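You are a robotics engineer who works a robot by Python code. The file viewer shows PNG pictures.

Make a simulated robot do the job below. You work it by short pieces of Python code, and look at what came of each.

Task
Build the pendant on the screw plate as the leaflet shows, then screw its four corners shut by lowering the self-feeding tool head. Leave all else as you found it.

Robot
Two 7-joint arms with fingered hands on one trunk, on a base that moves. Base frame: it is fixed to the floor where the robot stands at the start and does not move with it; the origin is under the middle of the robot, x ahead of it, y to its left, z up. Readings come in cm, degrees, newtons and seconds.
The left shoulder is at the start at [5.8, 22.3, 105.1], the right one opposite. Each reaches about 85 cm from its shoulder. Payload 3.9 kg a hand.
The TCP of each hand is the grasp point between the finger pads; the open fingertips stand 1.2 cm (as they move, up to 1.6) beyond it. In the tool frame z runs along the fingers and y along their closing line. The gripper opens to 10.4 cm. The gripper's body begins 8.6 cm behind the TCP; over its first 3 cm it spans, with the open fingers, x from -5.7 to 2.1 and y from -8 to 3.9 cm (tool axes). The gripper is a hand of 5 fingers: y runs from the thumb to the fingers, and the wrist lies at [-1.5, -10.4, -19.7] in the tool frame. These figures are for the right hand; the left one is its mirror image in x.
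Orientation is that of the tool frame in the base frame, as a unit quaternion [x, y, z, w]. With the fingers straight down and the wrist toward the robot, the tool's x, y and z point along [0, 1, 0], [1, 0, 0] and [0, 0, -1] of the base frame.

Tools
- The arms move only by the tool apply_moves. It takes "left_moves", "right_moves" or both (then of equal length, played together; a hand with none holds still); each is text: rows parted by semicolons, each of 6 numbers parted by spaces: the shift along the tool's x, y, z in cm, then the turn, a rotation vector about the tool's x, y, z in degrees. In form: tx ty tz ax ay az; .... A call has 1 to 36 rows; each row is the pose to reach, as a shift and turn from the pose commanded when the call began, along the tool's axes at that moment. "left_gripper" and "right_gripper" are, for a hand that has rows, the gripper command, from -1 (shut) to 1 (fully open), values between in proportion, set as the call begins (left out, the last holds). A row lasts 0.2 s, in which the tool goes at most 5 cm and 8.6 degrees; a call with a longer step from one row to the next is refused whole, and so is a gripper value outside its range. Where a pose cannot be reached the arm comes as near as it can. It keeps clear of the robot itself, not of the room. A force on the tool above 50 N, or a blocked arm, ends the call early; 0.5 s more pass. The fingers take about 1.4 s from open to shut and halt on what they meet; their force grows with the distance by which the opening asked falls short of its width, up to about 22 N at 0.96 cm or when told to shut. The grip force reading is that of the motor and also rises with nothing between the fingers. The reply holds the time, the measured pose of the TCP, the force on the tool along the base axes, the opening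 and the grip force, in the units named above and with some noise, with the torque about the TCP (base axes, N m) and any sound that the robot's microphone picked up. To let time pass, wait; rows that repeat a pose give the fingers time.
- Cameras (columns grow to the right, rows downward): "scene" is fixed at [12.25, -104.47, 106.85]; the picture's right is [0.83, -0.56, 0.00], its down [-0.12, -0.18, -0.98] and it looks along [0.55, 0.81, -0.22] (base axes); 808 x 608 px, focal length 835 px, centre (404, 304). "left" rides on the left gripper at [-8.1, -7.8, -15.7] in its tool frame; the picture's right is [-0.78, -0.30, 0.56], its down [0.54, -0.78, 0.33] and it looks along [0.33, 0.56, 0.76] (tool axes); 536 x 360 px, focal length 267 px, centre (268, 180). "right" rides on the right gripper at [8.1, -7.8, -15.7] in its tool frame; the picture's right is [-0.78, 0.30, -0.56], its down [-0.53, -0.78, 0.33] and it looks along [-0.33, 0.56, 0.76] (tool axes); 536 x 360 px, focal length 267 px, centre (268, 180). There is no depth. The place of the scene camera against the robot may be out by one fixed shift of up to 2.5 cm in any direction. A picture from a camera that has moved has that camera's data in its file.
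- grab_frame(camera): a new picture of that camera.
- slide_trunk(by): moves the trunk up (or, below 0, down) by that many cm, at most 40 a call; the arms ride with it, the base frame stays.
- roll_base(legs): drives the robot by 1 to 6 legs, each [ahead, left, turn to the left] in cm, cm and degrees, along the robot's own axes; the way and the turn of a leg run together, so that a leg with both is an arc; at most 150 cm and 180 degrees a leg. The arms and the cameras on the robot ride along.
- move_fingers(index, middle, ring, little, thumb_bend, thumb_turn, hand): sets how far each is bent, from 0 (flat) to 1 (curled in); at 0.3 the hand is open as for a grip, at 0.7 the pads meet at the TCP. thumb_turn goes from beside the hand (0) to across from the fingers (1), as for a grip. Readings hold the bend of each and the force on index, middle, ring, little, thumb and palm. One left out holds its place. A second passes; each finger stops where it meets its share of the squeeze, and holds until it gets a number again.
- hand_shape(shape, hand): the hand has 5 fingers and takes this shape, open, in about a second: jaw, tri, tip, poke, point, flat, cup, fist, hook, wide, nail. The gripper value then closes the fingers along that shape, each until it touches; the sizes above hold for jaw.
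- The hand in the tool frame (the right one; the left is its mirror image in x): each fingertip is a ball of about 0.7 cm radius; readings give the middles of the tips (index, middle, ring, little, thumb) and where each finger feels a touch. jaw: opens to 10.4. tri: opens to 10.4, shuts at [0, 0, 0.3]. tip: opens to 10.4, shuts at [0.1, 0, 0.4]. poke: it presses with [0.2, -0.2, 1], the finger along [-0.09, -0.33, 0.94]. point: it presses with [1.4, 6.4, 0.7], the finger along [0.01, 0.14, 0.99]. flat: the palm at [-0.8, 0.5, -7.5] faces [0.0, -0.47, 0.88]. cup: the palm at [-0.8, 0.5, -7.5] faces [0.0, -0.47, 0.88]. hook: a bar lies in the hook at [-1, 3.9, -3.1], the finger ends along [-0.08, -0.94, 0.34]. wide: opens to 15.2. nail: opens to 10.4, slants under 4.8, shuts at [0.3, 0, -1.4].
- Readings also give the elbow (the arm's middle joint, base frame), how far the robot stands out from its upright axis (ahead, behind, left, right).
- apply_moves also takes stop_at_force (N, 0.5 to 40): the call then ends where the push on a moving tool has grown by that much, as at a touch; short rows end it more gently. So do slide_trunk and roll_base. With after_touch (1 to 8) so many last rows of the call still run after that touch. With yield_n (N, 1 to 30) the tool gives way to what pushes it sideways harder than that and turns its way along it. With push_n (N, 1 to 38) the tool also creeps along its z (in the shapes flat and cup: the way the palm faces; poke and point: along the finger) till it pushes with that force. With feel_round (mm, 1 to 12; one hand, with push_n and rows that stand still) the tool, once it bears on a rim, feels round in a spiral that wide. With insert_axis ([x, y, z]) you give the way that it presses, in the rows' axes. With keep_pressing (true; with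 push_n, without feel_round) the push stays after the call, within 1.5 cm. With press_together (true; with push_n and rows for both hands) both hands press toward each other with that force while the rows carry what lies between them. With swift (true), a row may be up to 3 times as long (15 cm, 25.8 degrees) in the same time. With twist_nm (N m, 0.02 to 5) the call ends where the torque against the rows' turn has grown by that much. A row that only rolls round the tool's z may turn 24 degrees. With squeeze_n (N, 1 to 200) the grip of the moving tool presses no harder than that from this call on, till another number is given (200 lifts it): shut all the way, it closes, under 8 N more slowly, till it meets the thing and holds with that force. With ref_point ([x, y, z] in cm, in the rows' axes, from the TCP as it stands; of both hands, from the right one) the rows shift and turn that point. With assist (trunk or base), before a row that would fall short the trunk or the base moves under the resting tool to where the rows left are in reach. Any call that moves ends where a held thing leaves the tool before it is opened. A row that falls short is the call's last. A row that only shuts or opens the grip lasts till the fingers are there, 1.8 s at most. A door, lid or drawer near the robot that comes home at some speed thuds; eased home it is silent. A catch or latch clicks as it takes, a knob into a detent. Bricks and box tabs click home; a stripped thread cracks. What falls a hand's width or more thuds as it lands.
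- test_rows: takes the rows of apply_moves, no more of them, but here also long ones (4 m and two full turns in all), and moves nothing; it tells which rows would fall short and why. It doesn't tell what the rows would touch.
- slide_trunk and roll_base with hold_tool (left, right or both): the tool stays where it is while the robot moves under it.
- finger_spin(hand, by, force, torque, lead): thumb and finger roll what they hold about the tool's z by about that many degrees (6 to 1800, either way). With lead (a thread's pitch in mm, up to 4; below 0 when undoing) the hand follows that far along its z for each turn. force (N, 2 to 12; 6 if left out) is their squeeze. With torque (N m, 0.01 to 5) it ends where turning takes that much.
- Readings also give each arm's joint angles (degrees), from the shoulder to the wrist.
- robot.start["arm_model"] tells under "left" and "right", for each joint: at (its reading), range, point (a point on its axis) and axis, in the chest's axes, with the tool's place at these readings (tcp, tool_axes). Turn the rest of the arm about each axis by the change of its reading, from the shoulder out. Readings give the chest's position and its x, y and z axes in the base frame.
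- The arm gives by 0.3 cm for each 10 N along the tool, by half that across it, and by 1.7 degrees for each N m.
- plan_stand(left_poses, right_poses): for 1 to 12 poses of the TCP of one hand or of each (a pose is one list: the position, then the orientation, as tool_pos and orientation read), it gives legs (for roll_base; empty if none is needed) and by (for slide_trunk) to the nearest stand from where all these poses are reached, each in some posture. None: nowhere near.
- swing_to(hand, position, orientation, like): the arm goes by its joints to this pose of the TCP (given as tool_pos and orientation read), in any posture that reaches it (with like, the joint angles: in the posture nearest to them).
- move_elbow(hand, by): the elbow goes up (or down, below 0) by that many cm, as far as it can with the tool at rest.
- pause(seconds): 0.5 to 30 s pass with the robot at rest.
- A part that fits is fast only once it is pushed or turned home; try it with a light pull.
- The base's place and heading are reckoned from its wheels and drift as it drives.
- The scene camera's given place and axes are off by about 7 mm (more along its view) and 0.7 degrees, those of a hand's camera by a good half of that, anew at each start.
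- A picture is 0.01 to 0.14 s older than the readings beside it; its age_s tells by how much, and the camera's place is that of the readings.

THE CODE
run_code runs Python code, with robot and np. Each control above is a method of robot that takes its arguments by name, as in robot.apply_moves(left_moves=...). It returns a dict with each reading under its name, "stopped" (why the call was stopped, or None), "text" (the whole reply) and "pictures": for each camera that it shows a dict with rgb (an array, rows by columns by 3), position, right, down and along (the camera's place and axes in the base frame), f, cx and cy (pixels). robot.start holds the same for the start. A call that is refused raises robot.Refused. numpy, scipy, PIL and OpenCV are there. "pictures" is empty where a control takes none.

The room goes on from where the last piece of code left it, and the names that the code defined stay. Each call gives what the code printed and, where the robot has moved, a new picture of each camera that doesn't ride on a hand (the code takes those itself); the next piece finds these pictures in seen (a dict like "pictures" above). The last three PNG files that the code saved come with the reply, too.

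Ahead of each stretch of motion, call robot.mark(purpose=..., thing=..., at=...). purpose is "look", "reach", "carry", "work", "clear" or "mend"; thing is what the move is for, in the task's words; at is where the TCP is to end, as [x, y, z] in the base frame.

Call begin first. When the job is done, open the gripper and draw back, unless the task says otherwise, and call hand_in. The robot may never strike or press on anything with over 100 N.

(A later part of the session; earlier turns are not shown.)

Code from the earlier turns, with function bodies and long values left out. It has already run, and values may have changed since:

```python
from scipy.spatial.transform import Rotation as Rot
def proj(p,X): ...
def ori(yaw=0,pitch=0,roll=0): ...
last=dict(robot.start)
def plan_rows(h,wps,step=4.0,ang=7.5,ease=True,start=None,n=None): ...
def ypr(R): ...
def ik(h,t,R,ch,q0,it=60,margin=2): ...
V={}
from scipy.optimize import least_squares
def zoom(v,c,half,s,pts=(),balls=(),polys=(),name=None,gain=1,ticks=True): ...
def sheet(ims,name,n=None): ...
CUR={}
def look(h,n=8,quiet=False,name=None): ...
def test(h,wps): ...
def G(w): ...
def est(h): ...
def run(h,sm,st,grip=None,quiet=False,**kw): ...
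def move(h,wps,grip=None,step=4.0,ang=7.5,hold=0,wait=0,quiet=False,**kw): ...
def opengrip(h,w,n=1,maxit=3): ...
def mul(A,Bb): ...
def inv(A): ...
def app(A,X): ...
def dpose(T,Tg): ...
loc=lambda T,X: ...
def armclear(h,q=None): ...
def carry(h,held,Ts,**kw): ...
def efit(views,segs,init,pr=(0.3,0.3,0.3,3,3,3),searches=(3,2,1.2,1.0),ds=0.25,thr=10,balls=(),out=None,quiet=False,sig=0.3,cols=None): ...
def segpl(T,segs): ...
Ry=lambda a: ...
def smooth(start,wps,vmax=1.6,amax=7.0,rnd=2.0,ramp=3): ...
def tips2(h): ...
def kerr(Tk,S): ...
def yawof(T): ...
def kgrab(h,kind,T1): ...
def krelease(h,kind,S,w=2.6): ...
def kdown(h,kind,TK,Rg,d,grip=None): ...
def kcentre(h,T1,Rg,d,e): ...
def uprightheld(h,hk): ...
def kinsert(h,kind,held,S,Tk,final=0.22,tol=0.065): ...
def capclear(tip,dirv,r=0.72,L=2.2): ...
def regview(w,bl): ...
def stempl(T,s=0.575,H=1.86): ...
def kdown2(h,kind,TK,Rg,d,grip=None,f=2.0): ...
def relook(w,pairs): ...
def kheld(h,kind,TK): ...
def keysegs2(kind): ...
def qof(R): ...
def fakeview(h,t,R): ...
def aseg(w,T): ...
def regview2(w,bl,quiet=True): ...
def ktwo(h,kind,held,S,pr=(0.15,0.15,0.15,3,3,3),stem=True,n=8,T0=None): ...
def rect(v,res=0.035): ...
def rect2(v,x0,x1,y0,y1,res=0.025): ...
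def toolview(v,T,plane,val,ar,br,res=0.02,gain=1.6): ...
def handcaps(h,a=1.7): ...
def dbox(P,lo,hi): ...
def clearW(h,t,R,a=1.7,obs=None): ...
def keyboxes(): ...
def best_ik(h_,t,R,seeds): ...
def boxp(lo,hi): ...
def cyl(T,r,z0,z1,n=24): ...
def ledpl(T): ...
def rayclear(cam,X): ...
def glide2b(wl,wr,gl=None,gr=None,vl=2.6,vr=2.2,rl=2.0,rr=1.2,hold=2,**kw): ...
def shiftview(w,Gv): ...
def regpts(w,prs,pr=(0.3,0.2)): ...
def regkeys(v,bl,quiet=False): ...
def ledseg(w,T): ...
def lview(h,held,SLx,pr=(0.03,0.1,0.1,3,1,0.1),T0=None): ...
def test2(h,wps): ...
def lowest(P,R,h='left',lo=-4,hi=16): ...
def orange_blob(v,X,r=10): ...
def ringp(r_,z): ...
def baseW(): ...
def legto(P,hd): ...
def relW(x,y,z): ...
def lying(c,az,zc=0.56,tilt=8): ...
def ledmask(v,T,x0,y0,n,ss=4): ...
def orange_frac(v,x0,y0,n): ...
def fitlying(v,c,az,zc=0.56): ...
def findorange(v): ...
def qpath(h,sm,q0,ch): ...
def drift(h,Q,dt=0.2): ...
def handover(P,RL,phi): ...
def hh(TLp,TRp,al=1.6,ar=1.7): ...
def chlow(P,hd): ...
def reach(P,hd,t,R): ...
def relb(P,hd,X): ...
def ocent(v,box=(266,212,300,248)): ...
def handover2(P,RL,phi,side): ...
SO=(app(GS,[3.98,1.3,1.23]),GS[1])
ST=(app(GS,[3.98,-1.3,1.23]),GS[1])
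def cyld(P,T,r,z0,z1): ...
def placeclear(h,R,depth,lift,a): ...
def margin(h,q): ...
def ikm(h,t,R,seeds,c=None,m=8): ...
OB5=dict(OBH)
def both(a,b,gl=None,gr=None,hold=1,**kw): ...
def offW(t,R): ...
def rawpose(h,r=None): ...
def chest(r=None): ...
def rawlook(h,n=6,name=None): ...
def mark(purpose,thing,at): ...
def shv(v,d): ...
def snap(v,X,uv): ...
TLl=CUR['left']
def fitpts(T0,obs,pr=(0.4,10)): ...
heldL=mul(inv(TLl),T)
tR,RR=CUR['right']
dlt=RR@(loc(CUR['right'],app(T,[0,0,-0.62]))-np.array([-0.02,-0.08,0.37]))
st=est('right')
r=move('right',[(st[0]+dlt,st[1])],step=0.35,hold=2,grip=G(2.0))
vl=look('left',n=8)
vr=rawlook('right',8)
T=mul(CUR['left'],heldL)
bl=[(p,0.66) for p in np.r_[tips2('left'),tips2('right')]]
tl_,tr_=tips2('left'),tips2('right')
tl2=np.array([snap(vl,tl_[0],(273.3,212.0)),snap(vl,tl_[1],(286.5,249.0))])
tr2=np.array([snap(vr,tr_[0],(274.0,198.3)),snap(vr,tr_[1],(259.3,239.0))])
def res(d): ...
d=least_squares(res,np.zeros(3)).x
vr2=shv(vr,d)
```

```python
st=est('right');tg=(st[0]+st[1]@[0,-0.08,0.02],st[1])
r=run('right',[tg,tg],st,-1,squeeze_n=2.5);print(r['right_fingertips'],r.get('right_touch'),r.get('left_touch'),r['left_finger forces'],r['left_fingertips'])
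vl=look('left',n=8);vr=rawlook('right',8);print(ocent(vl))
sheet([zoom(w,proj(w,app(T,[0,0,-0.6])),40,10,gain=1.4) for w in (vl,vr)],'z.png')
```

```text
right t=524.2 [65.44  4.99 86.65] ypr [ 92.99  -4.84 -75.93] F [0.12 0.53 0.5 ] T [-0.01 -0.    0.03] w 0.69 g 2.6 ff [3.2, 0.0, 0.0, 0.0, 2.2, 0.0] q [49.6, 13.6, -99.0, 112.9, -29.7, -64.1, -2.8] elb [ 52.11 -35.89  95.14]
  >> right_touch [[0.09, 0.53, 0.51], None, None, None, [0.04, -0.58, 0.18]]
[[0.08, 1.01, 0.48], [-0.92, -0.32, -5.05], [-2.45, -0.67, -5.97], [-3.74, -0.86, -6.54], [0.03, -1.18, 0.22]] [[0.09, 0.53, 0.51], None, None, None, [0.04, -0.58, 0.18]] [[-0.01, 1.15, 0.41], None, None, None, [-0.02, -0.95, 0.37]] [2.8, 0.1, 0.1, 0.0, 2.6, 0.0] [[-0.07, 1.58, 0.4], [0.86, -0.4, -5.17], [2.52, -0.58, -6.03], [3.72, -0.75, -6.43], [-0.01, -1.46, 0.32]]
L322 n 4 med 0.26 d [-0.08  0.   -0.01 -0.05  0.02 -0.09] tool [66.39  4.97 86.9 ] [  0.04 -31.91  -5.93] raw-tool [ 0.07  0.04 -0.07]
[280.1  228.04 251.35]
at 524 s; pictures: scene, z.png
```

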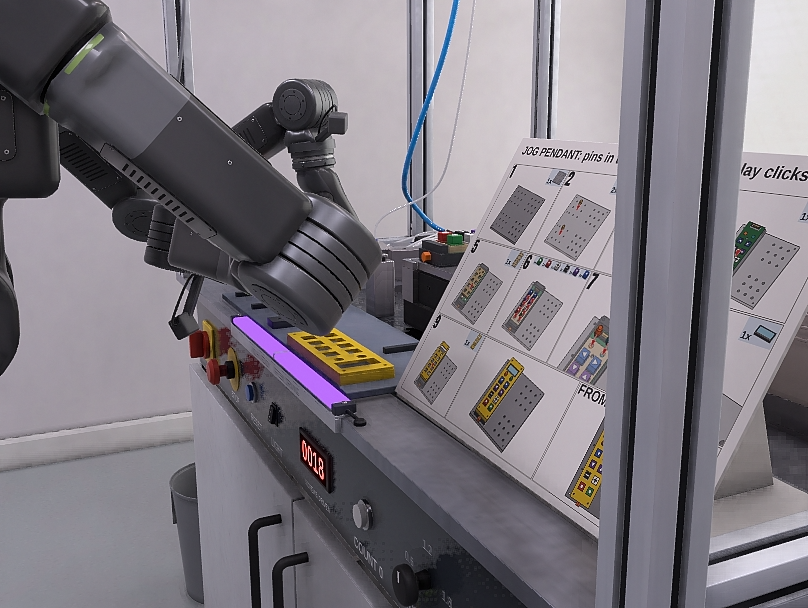

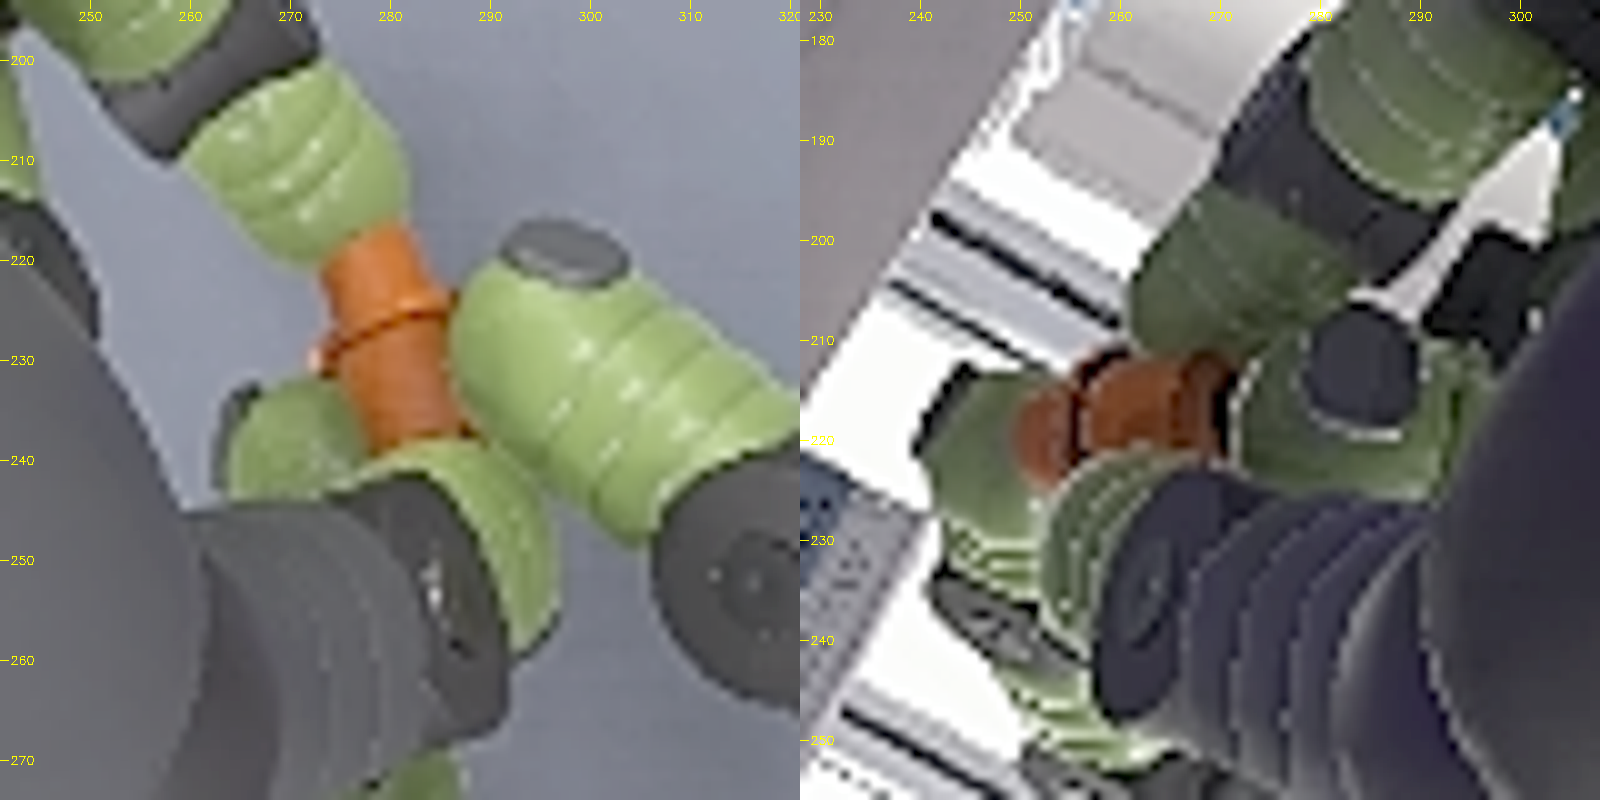

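```python
mark('clear','orange LED',CUR['left'][0]+[3,2,8])
r=opengrip('left',2.3);print(r['right_finger forces'],r.get('right_touch'),r['right_fingertips'])
vl=look('left',n=8);vr=rawlook('right',8)
sheet([zoom(w,proj(w,app(T,[0,0,-0.6])),40,10,gain=1.4) for w in (vl,vr)],'z.png')
ks=[k for k in V if k[0]=='L' and 'tool' in V[k] and V[k]['tool'][0][0]>72]
for k in ks[-12:]: print(k,np.round(V[k]['tool'][0],1),np.round(ypr(V[k]['tool'][1])))
```

```text
open 525.5 2.23 0.1 [0.1, 0.0, 0.0, 0.1, 0.0, 0.1] [-0.03, 1.73, 0.48] [-0.01, -2.03, 0.29]
[2.8, 0.0, 0.0, 0.1, 2.8, 0.1] [[0.08, 0.39, 0.48], None, None, None, [-0.03, -0.56, 0.24]] [[0.08, 1.01, 0.48], [-0.88, -0.37, -5.2], [-2.45, -0.67, -5.97], [-3.74, -0.86, -6.54], [0.03, -1.18, 0.22]]
L324 n 4 med 0.32 d [-0.09  0.   -0.01 -0.05  0.02 -0.09] tool [66.39  5.   86.91] [  0.07 -31.93  -5.9 ] raw-tool [ 0.06  0.04 -0.08]
L261 [85.3 -8.3 95. ] [-90.   2.  15.]
L263 [85.3 -8.3 95. ] [-90.   2.  15.]
L267 [85.3 -8.3 95. ] [-90.   2.  15.]
L269 [85.3 -8.3 95. ] [-90.   2.  15.]
L272 [86.   7.  94.5] [-70.   0.  -0.]
L274 [86.   7.  94.5] [-70.   0.  -0.]
L275 [86.   7.  94.5] [-70.   0.  -0.]
L277 [86.   7.  94.5] [-70.   0.  -0.]
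L279 [86.   7.  94.5] [-70.   0.  -0.]
L281 [86.   7.  94.5] [-70.   0.  -0.]
L283 [86.   7.  94.5] [-70.   0.  -0.]
L285 [86.   7.  94.5] [-70.   0.  -0.]
at 526 s; pictures: scene, z.png
```

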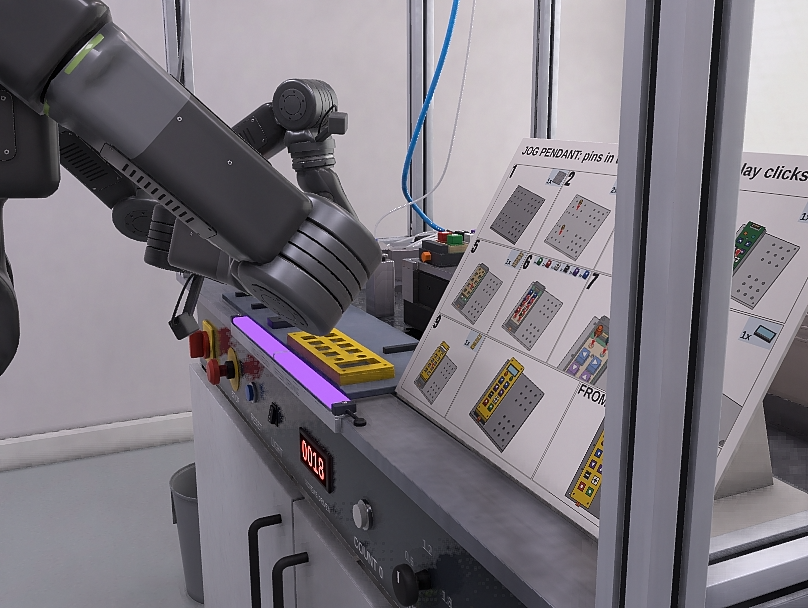

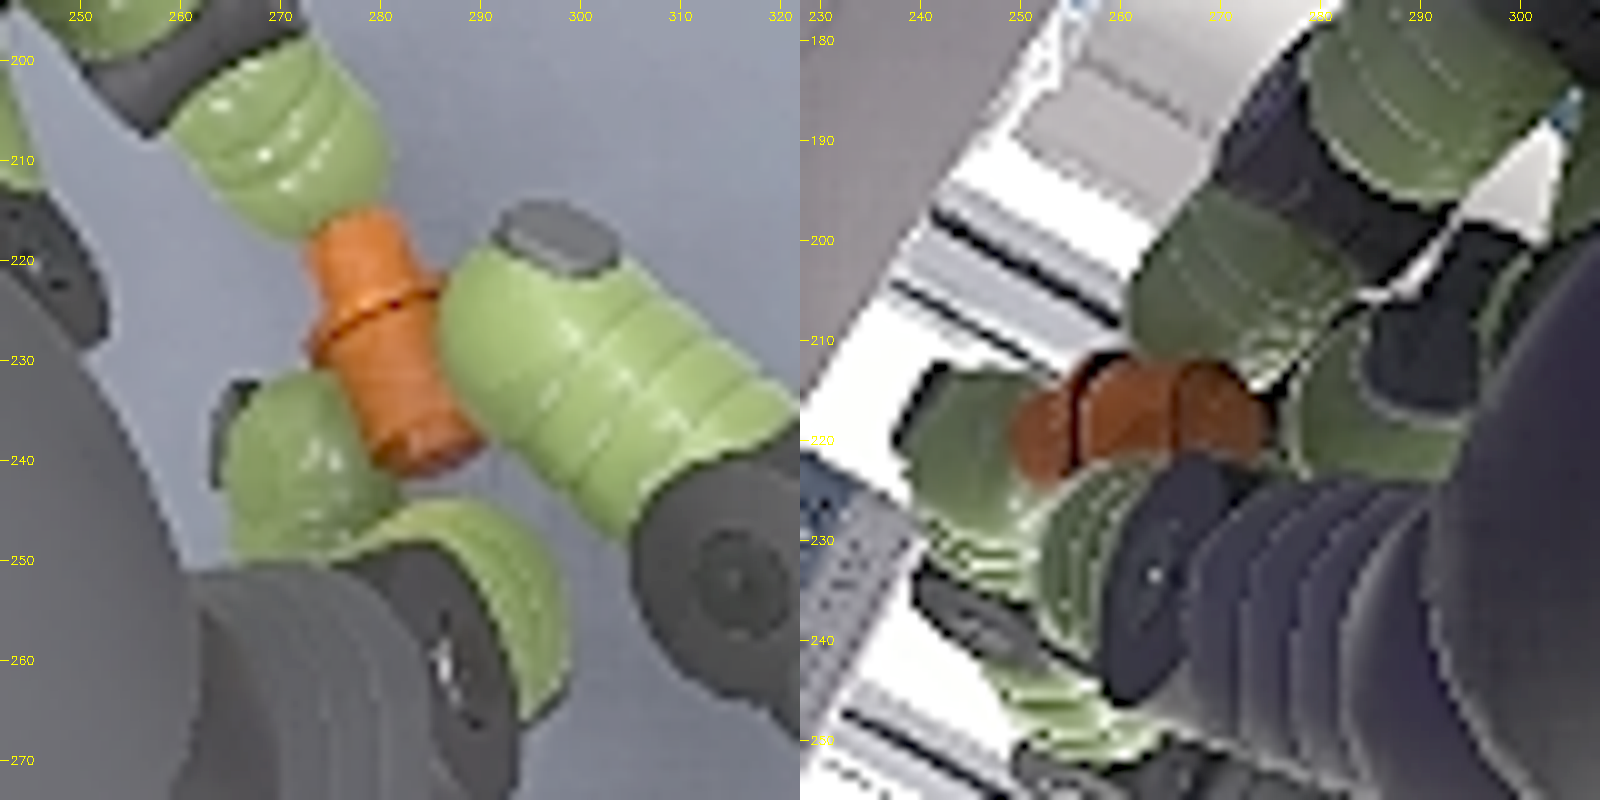

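```python
tr_=tips2('right');tr2=np.array([snap(vr,tr_[0],(269.3,206.8)),snap(vr,tr_[1],(261.6,231.0))])
def res(d): return np.r_[proj(vl,tr2[1]+d)-[295.7,227.0],(proj(vl,tr2[0]+d)-[272.6,239.6]),d/0.15]
d=least_squares(res,np.zeros(3)).x;print(d,np.round(res(d),1));vr2=shv(vr,d);CUR['right']=vr2['tool']
T=fitpts(T,[(vl,[0,0,-1.19],(279.6,225.6)),(vl,[0,0,-1.9],(276.7,217.2)),(vl,[0,0,-0.14],(283.9,237.8)),(vr2,[0,0,-1.9],(252.6,219.6)),(vr2,[0,0,-1.19],(260.2,219)),(vr2,[0,0,0],(270.9,218.0))])
heldO=mul(inv(CUR['right']),T);print(heldO[0],heldO[1][:,2],app(heldO,[0,0,-0.6]))
sheet([zoom(w,proj(w,app(T,[0,0,-0.9])),25,16,polys=ledpl(T),gain=1.4) for w in (vl,vr2)],'z.png')
st=est('left');RL=st[1];p1=st[0]+RL@[0,0.12,-0.1];p2=st[0]+RL@[0,0.3,-1.2];p3=st[0]+RL@[0,0.9,-4]+[0,0.5,0]
LV=(np.array([86,7,94.5]),ori(-70))
wl=[(p1,RL),(p2,RL),(p3,RL),((73,9,94),ori(-22,-18,-3)),LV]
sm=plan_rows('left',wl[:2],0.25,5,start=st)+smooth(wl[1],[(np.array(p,float),R) for p,R in wl[2:]],2.0,6,1.5,4);print(len(sm))
print([hh(a,CUR['right'],1.9,1.1)[0] for a in sm[:14]]);print([min(x[0] for x in clearW('left',*a,1.9,OB5).values()) for a in sm]);test('left',sm)
```

```text
[-0.15  0.05  0.03] [ 0.8  0.7 -1.  -1.2 -1.   0.3  0.2]
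[-0.  -0.4 -0.2 -0.1  0.5  0.   0.1 -0.  -0.6 -0.1  0.8 -0.2]
[-0.16 -0.09 -0.07] [-0.28 -0.   -0.96] [ 0.01 -0.09  0.5 ]
24
[0.08, 0.14, 0.22, 0.32, 0.43, 0.55, 0.89, 1.58, 2.77, 3.43, 4.23, 5.24, 6.38, 7.66]
[2.25, 2.24, 2.22, 2.21, 2.2, 2.18, 2.22, 2.43, 2.94, 3.44, 4.02, 4.7, 5.58, 6.12, 5.92, 5.77, 5.93, 6.39, 7.08, 7.95, 8.93, 9.72, 9.95, 9.89]
TEST every row is in reach
at 526 s; pictures: scene, z.png
```

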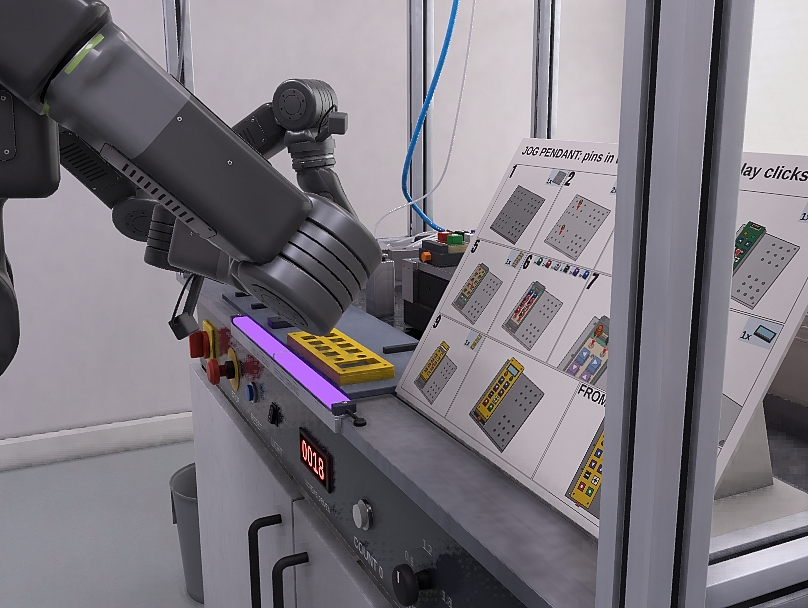

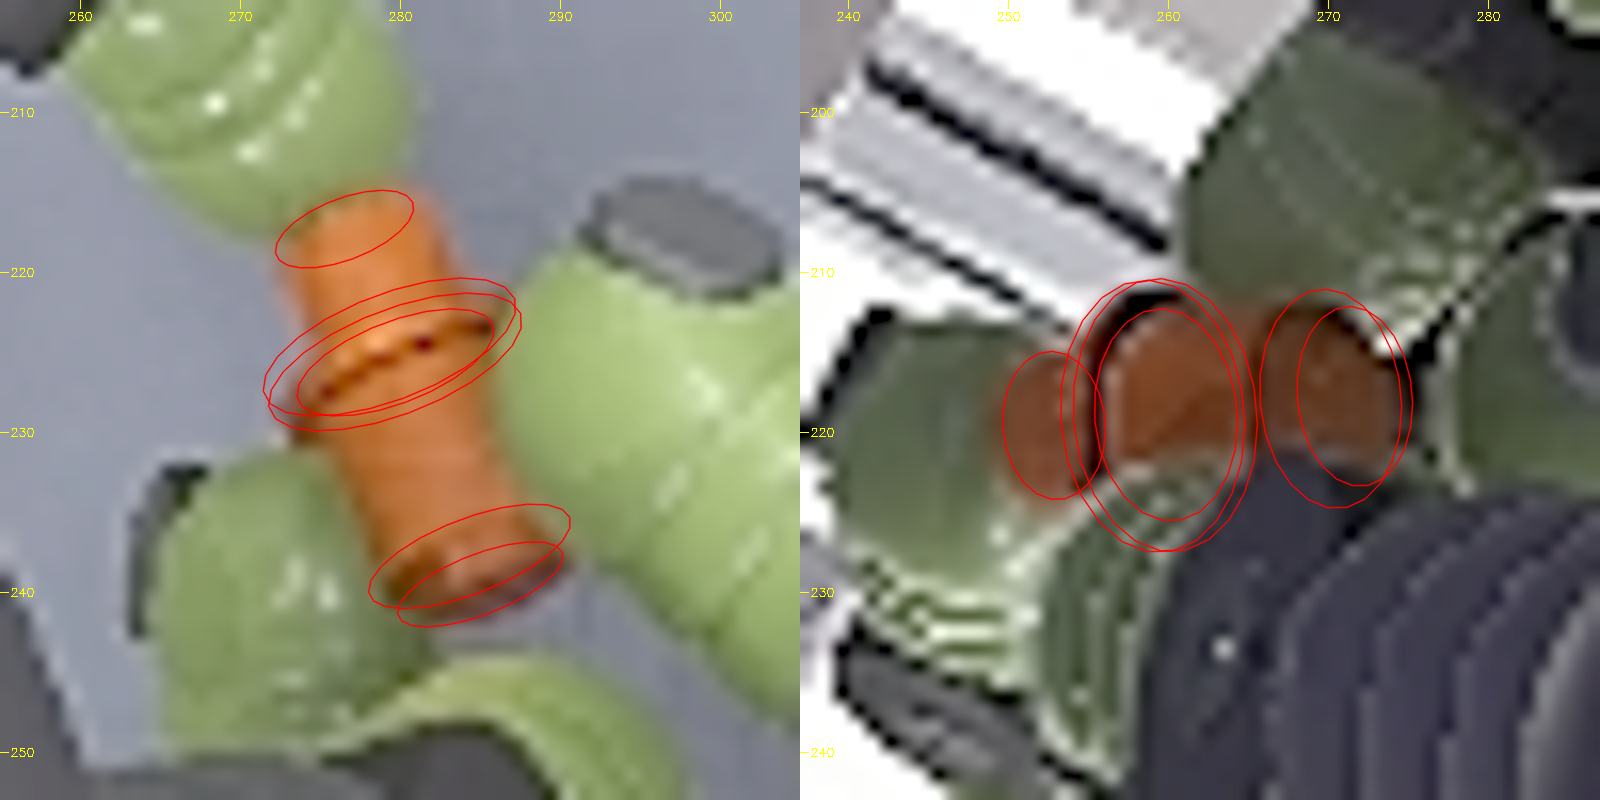

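```python
mark('clear','orange LED',LV[0])
r=run('left',sm+[sm[-1]],st);print(r['right_finger forces'],r.get('right_touch'))
vr=rawlook('right',8);T=mul(CUR['right'],heldO);zoom(vr,proj(vr,app(T,[0,0,-0.9])),25,16,polys=ledpl(T),gain=1.4,name='z.png')
def toolLED(held,yaw,lift):
    a=held[1][:,2];R=ori(yaw,0,-np.degrees(np.arctan2(-a[0],-a[2])))
    ax=R@a;R=Rot.from_rotvec(np.cross(ax,[0,0,1.])).as_matrix()@R
    return (SO[0]+[0,0,lift]-R@held[0],R)
TP=toolLED(heldO,66,2.2);print(TP[0],ypr(TP[1]))
st=est('right');wr=[((67,3,92),ori(88,-4,-62)),((76,-2,97),ori(76,-2,-38)),((87,-7.5,97),TP[1]),TP]
sr=smooth(st,[(np.array(p,float),R) for p,R in wr],1.25,3,2.5,4);print(len(sr))
print([min((x[0],k) for k,x in clearW('right',*a,1.2,OB5).items()) for a in sr[::2]]);print([hh(LV,a,1.9,1.1)[0] for a in sr[::2]]);test('right',sr[:36])
q=np.array(last['right_joint angles'])
for i,(p,Q) in enumerate(sr):
    q,e,Pj=ik('right',p,Q,chest(),q)
    if i%4==0 or i==len(sr)-1: print(i,np.round(q),round(e,2),np.round(Pj[3]),np.round(Pj[5]),armclear('right',q))
```

```text
left t=530.8 [86.15  6.91 94.39] ypr [-70.12  -0.24  -0.09] F [-0.71 -0.01 -0.7 ] T [ 0.    0.   -0.02] w 2.22 g 0.1 ff [0.0, 0.1, 0.0, 0.0, 0.0, 0.1] q [68.1, 25.7, -45.3, 64.9, 80.3, -81.4, -43.7] elb [ 56.14  27.46 106.38]
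[2.8, 0.1, 0.1, 0.0, 2.8, 0.1] [[0.12, 0.4, 0.58], None, None, None, [-0.03, -0.61, 0.33]]
[90.26 -8.3  94.88] [ 66.    -0.07 -16.53]
31
[(3.53, 'panel'), (4.38, 'strip'), (6.31, 'post2'), (6.08, 'post2'), (5.05, 'post2'), (4.69, 'post2'), (5.19, 'post2'), (4.67, 'pend'), (3.92, 'pend'), (3.38, 'pend'), (3.05, 'pend'), (2.98, 'pend'), (2.96, 'pend'), (2.43, 'pend'), (1.33, 'pend'), (0.85, 'pend')]
[19.29, 18.32, 16.16, 14.17, 12.19, 10.24, 8.9, 8.45, 7.1, 5.99, 5.33, 5.19, 5.31, 5.82, 6.28, 6.6]
TEST every row is in reach
0 [ 50.  14. -98. 113. -28. -64.  -3.] 0.01 [ 53. -36.  95.] [48. -6. 94.] [14.4, 14.4, 30.8]
4 [ 54.  14. -92. 119. -12. -71.  -6.] 0.0 [ 55. -36.  97.] [ 49.  -6. 100.] [14.0, 14.0, 32.0]
8 [ 59.  15. -82. 120.   5. -75.  -6.] 0.0 [ 56. -36. 100.] [ 53.  -7. 106.] [13.9, 13.9, 31.4]
12 [ 63.  16. -74. 115.  22. -75.  -7.] 0.0 [ 57. -37. 102.] [ 58.  -8. 110.] [14.2, 14.2, 29.2]
16 [ 66.  17. -66. 107.  36. -75.  -8.] 0.0 [ 58. -37. 104.] [ 64.  -9. 114.] [14.5, 14.5, 26.4]
20 [ 68.  17. -61.  96.  46. -72. -13.] 0.0 [ 59. -38. 105.] [ 71. -12. 115.] [14.7, 13.4, 22.6]
24 [ 70.  16. -57.  82.  55. -71. -18.] 0.0 [ 59. -37. 106.] [ 77. -14. 116.] [14.8, 11.5, 19.9]
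28 [ 71.  13. -56.  69.  59. -67. -26.] 0.0 [ 60. -36. 107.] [ 81. -16. 115.] [14.7, 9.6, 18.6]
30 [ 71.  13. -56.  67.  60. -66. -28.] 0.0 [ 60. -35. 107.] [ 82. -16. 114.] [14.6, 9.3, 18.4]
at 532 s; pictures: scene, z.png
```

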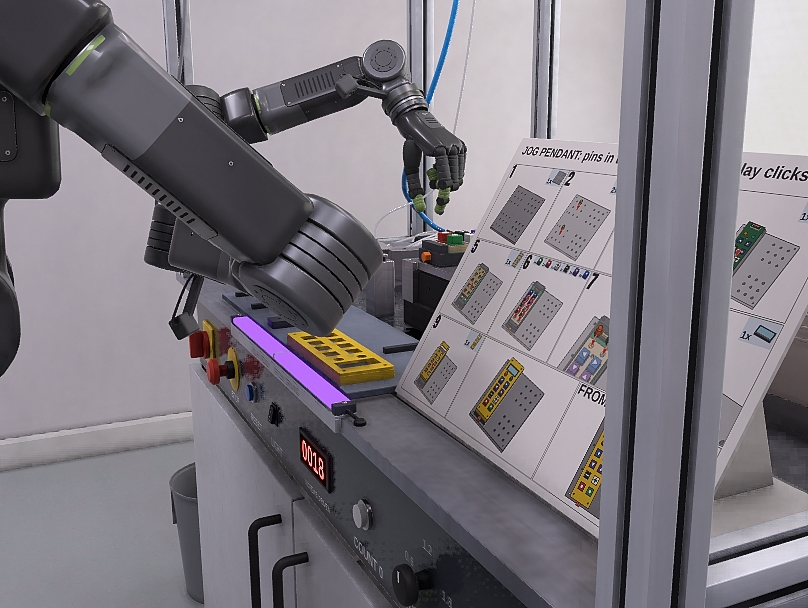

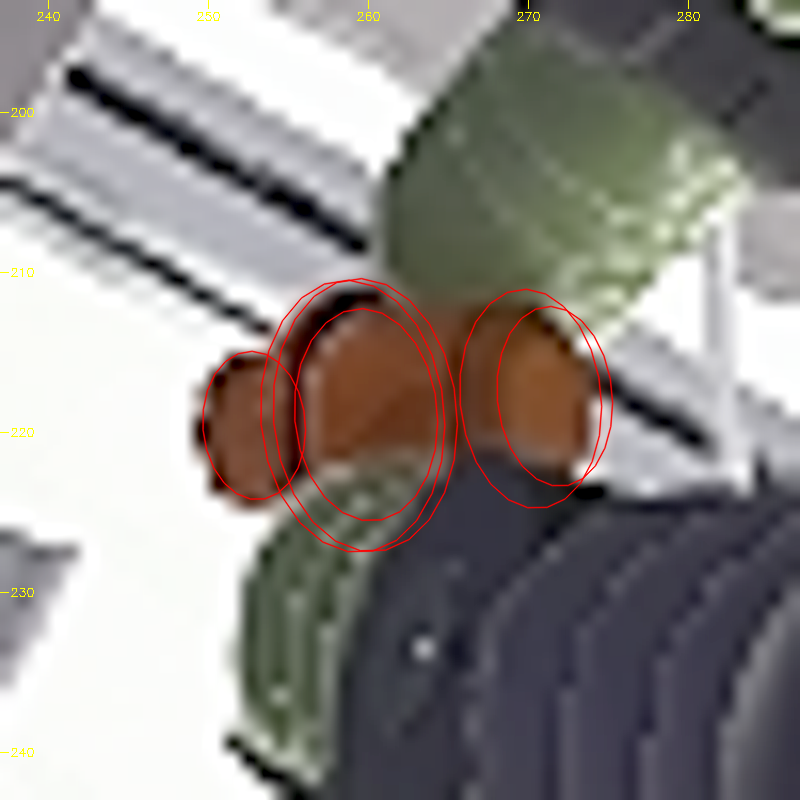

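```python
mark('carry','orange LED',toolLED(heldO,66,0.3)[0])
r=run('right',sr+[sr[-1]],st);print(r.get('right_touch'))
if not any(np.linalg.norm(np.array(x[0])-ST[0])<0.1 for x in []): pass
T2,a,b=lview('right',heldO,SO,pr=(0.06,0.1,0.1,3,3,0.1));print(T2[0]-SO[0])
```

```text
right t=538.3 [90.23 -8.39 94.89] ypr [ 66.19  -0.25 -16.62] F [-0.31  0.66  0.3 ] T [-0.02 -0.02  0.04] w 0.37 g 2.4 ff [2.8, 0.0, 0.0, 0.0, 2.8, 0.0] q [70.9, 12.3, -55.4, 67.6, 58.6, -67.1, -27.6] elb [ 59.31 -35.32 106.82]
  >> right_touch [[0.06, 0.47, 0.5], None, None, None, [0.01, -0.58, 0.36]]
[[0.06, 0.47, 0.5], None, None, None, [0.01, -0.58, 0.36]]
efit d [ 0.    0.   -0.01  0.06  0.04 -0.03] [(219, 0.26)]
efit d [-0.02 -0.05 -0.06  0.86  3.48 -0.  ] [(19, 0.24)]
tool [90.18 -8.16 94.98] stem [-0.21  0.12  2.24] axis [ 0.06 -0.01  1.  ]
[-0.1   0.1   2.24]
at 538 s; pictures: scene, z.png
```

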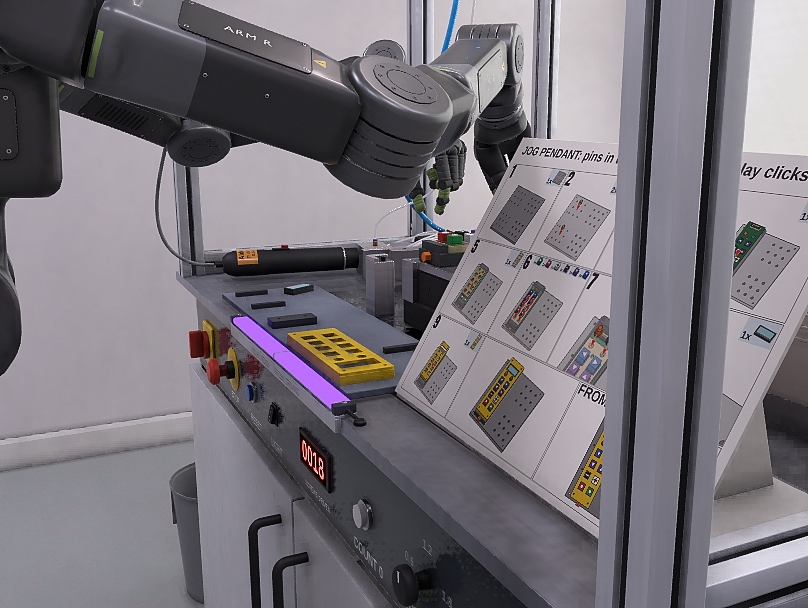

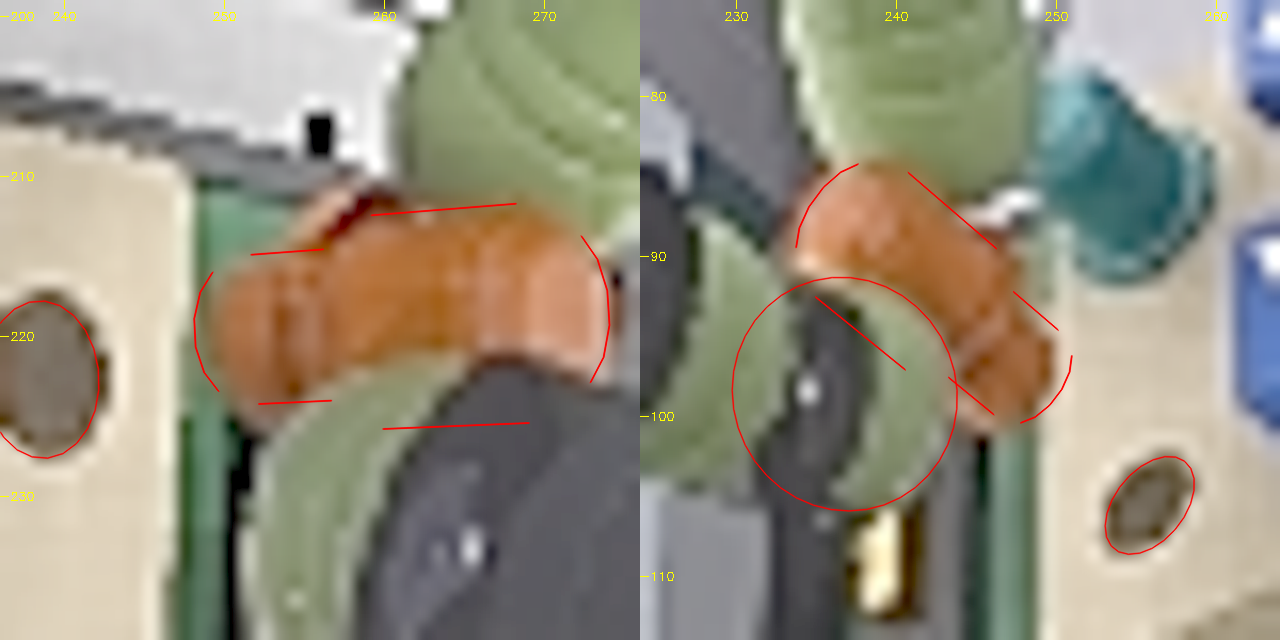

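```python
def ledtwo(T0,a,b,pr=(0.1,0.1,0.1,4,4,0.1)):
    bl=[(p,0.72) for p in tips2('right')]
    T=efit([a,b],ledseg,T0,pr=pr,ds=0.07,searches=(2,1.5,1),balls=bl)
    print('stem',kerr(T,SO),'top',T[0]-SO[0],'axis',T[1][:,2])
    hole=cyl(SO,0.39,-1.23,-1.23)[:1]
    sheet([zoom(v,proj(v,app(T,[0,0,-1.5])),17,22,polys=segpl(T,ledseg(v,T))+hole,gain=1.5) for v in (a,b)],'z.png');return T
T3=fitpts(T2,[(a,[0,0,-1.89],(252.5,220.3)),(a,[0,0,0],(270.6,218.4)),(b,[0,0,-1.89],(246.9,97.7)),(b,[0,0,0],(237.0,88.2))],pr=(0.3,6))
print('stem',kerr(T3,SO),'top',T3[0]-SO[0],'axis',T3[1][:,2])
T4=ledtwo(T3,a,b)
```

```text
[ 0.   0.3  0.1 -0.2  0.5  0.5 -0.3 -0.4]
stem [-0.01  0.07  2.22] top [-0.1   0.11  2.22] axis [-0.04  0.02  1.  ]
efit d [-0.03 -0.05  0.06  4.93  4.48  0.  ] [(29, 0.16), (37, 0.2)]
stem [-0.2   0.19  2.28] top [-0.13  0.06  2.28] axis [ 0.03 -0.07  1.  ]
at 538 s; pictures: z.png
```

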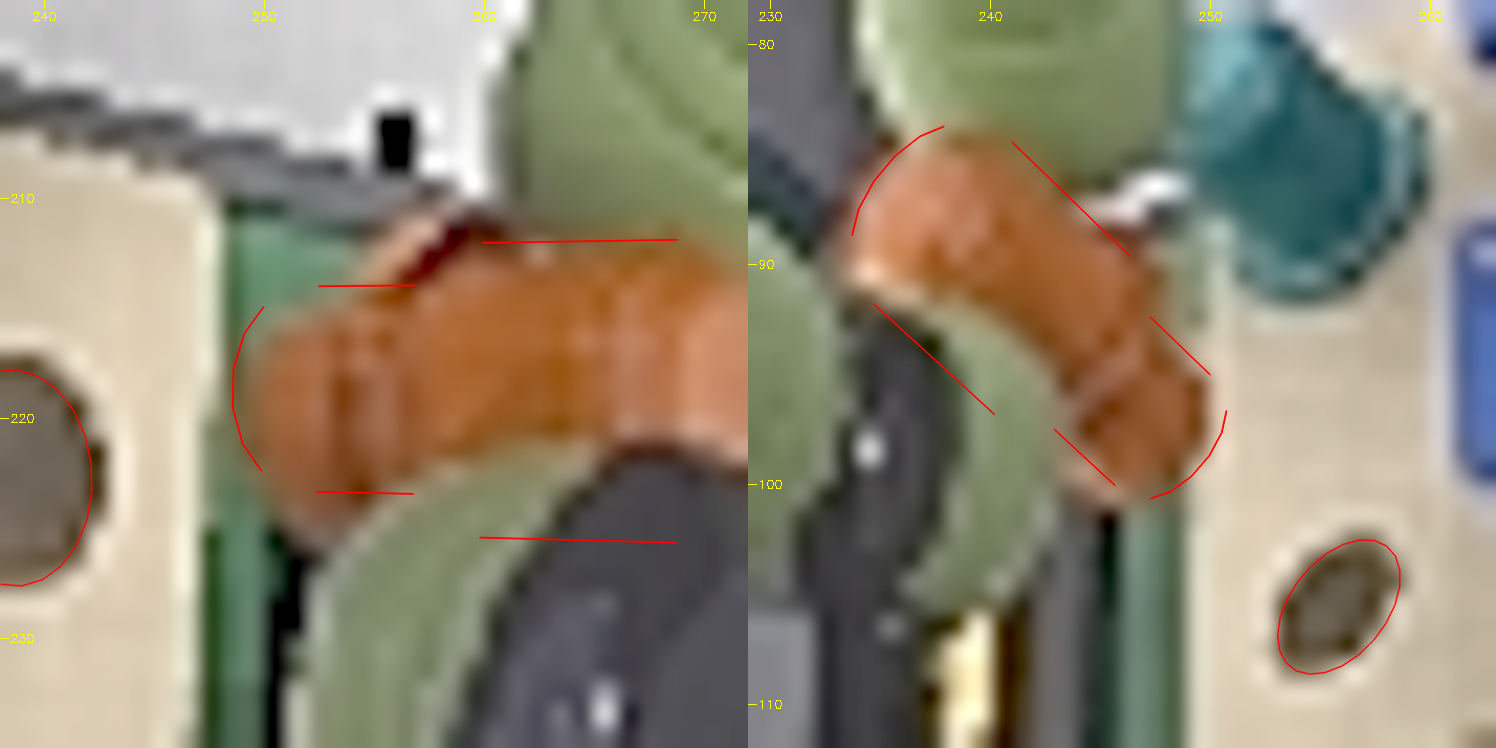

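```python
heldO=mul(inv(a['tool']),T3);CUR['right']=a['tool'];print(heldO[0],heldO[1][:,2])
def upright(T,pos,frac=1.0):
    ax=T[1][:,2];return (np.array(pos,float),Rot.from_rotvec(frac*np.cross(ax,[0,0,1.])).as_matrix()@T[1])
r=carry('right',heldO,[upright(T3,SO[0]+[0,0,0.92],0.7)],step=0.3,hold=2)
T2,a,b=lview('right',heldO,SO,pr=(0.001,0.001,0.001,0.01,0.01,0.01))
hole=cyl(SO,0.39,-1.23,-1.23)[:1]
sheet([zoom(v,proj(v,app(T2,[0,0,-1.3])),17,22,polys=hole+ledpl(T2)[-1:]+ledpl(T2)[:1],gain=1.5) for v in (a,b)],'z.png')
sheet([zoom(v,proj(v,app(T2,[0,0,-1.3])),17,22,gain=1.5) for v in (a,b)],'z2.png')
```

```text
[-0.13 -0.13 -0.  ] [-0.24 -0.   -0.97]
right t=539.8 [90.29 -8.36 93.41] ypr [ 66.25  -0.34 -14.72] F [-0.28 -0.15 -0.3 ] T [ 0.01 -0.02 -0.03] w 0.37 g 2.4 ff [2.8, 0.0, 0.1, 0.0, 2.8, 0.1] q [70.2, 11.7, -55.0, 64.9, 60.0, -66.5, -29.3] elb [ 59.22 -34.8  105.95]
  >> right_mean force [-0.01, -0.32, 0.41]
  >> right_touch [[0.16, 0.41, 0.49], None, None, None, [0.03, -0.52, 0.26]]
efit d [-0.   -0.   -0.    0.08  0.09 -0.05] [(220, 0.26)]
efit d [-0.  0. -0.  0.  0. -0.] [(16, 0.15)]
tool [90.34 -8.3  93.52] stem [ 0.08 -0.05  0.76] axis [-0.01  0.01  1.  ]
at 540 s; pictures: scene, z.png, z2.png
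```

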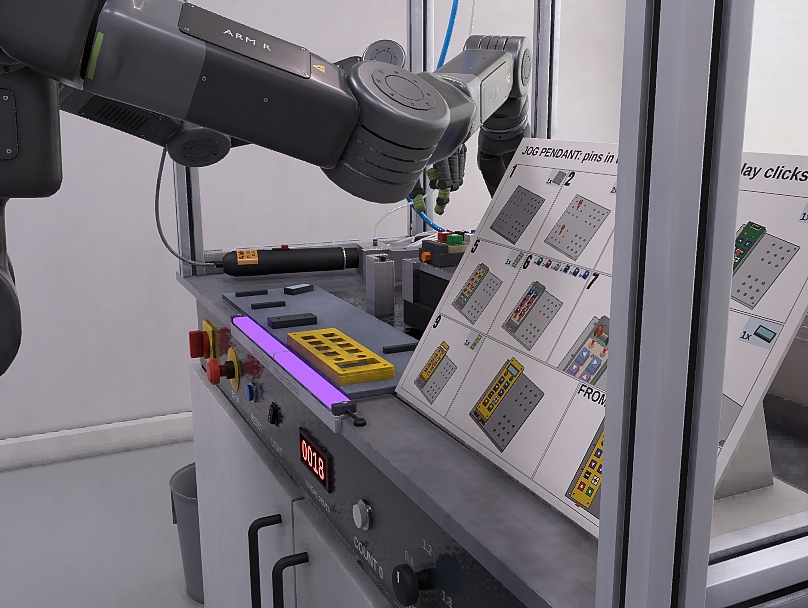

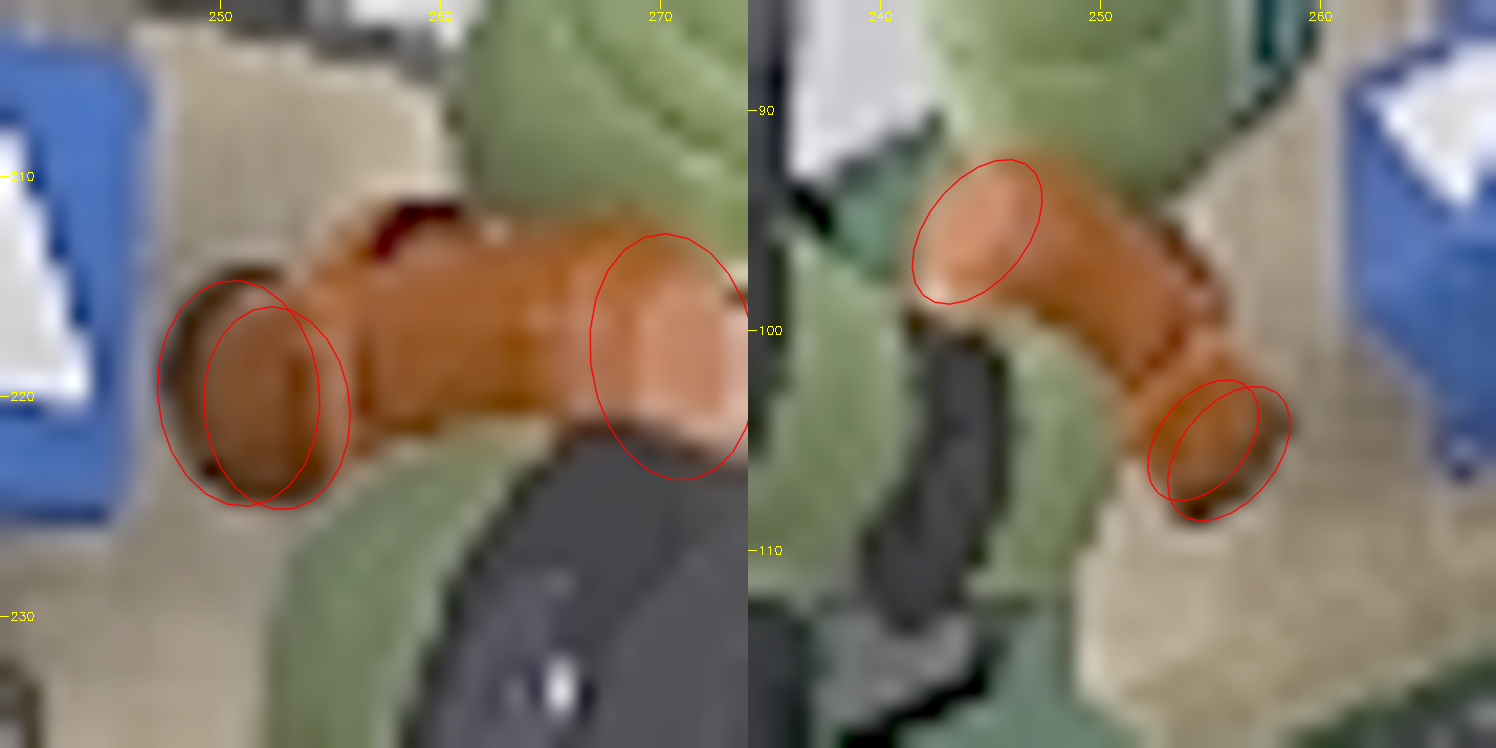

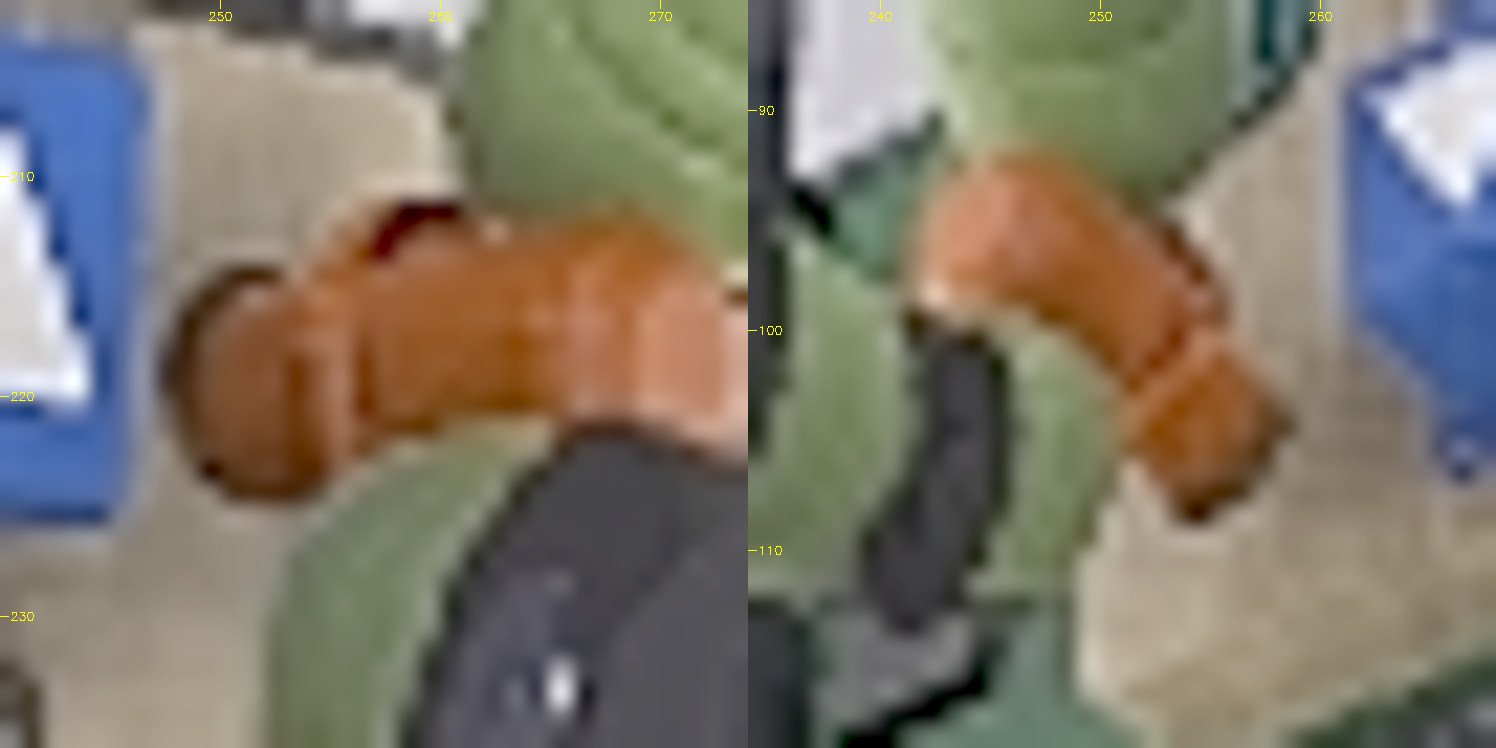

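```python
st=est('right');r=move('right',[(st[0]+[-0.045,0.045,0],st[1]),(st[0]+[-0.045,0.045,-0.3],st[1])],step=0.1,hold=2)
T2,a,b=lview('right',heldO,SO,pr=(0.001,0.001,0.001,0.01,0.01,0.01))
sheet([zoom(v,proj(v,app(T2,[0,0,-1.3])),17,22,polys=hole+ledpl(T2)[:1]+ledpl(T2)[-2:-1],gain=1.5) for v in (a,b)],'z.png')
```

```text
right t=541.1 [90.22 -8.31 93.07] ypr [ 66.14  -0.29 -14.82] F [0.54 0.39 0.3 ] T [-0.03  0.01  0.01] w 0.37 g 2.2 ff [2.8, 0.0, 0.0, 0.0, 2.7, 0.0] q [69.8, 11.7, -55.1, 65.0, 59.7, -66.3, -29.2] elb [ 59.25 -35.04 106.02]
  >> right_mean force [0.09, 0.3, 0.3]
  >> right_touch [[0.1, 0.43, 0.57], None, None, None, [-0.02, -0.62, 0.25]]
efit d [-0.   -0.   -0.    0.06  0.08 -0.05] [(220, 0.24)]
efit d [ 0.  0.  0.  0. -0.  0.] [(17, 0.08)]
tool [90.27 -8.25 93.21] stem [ 0.02 -0.    0.45] axis [-0.01  0.01  1.  ]
at 541 s; pictures: scene, z.png
```

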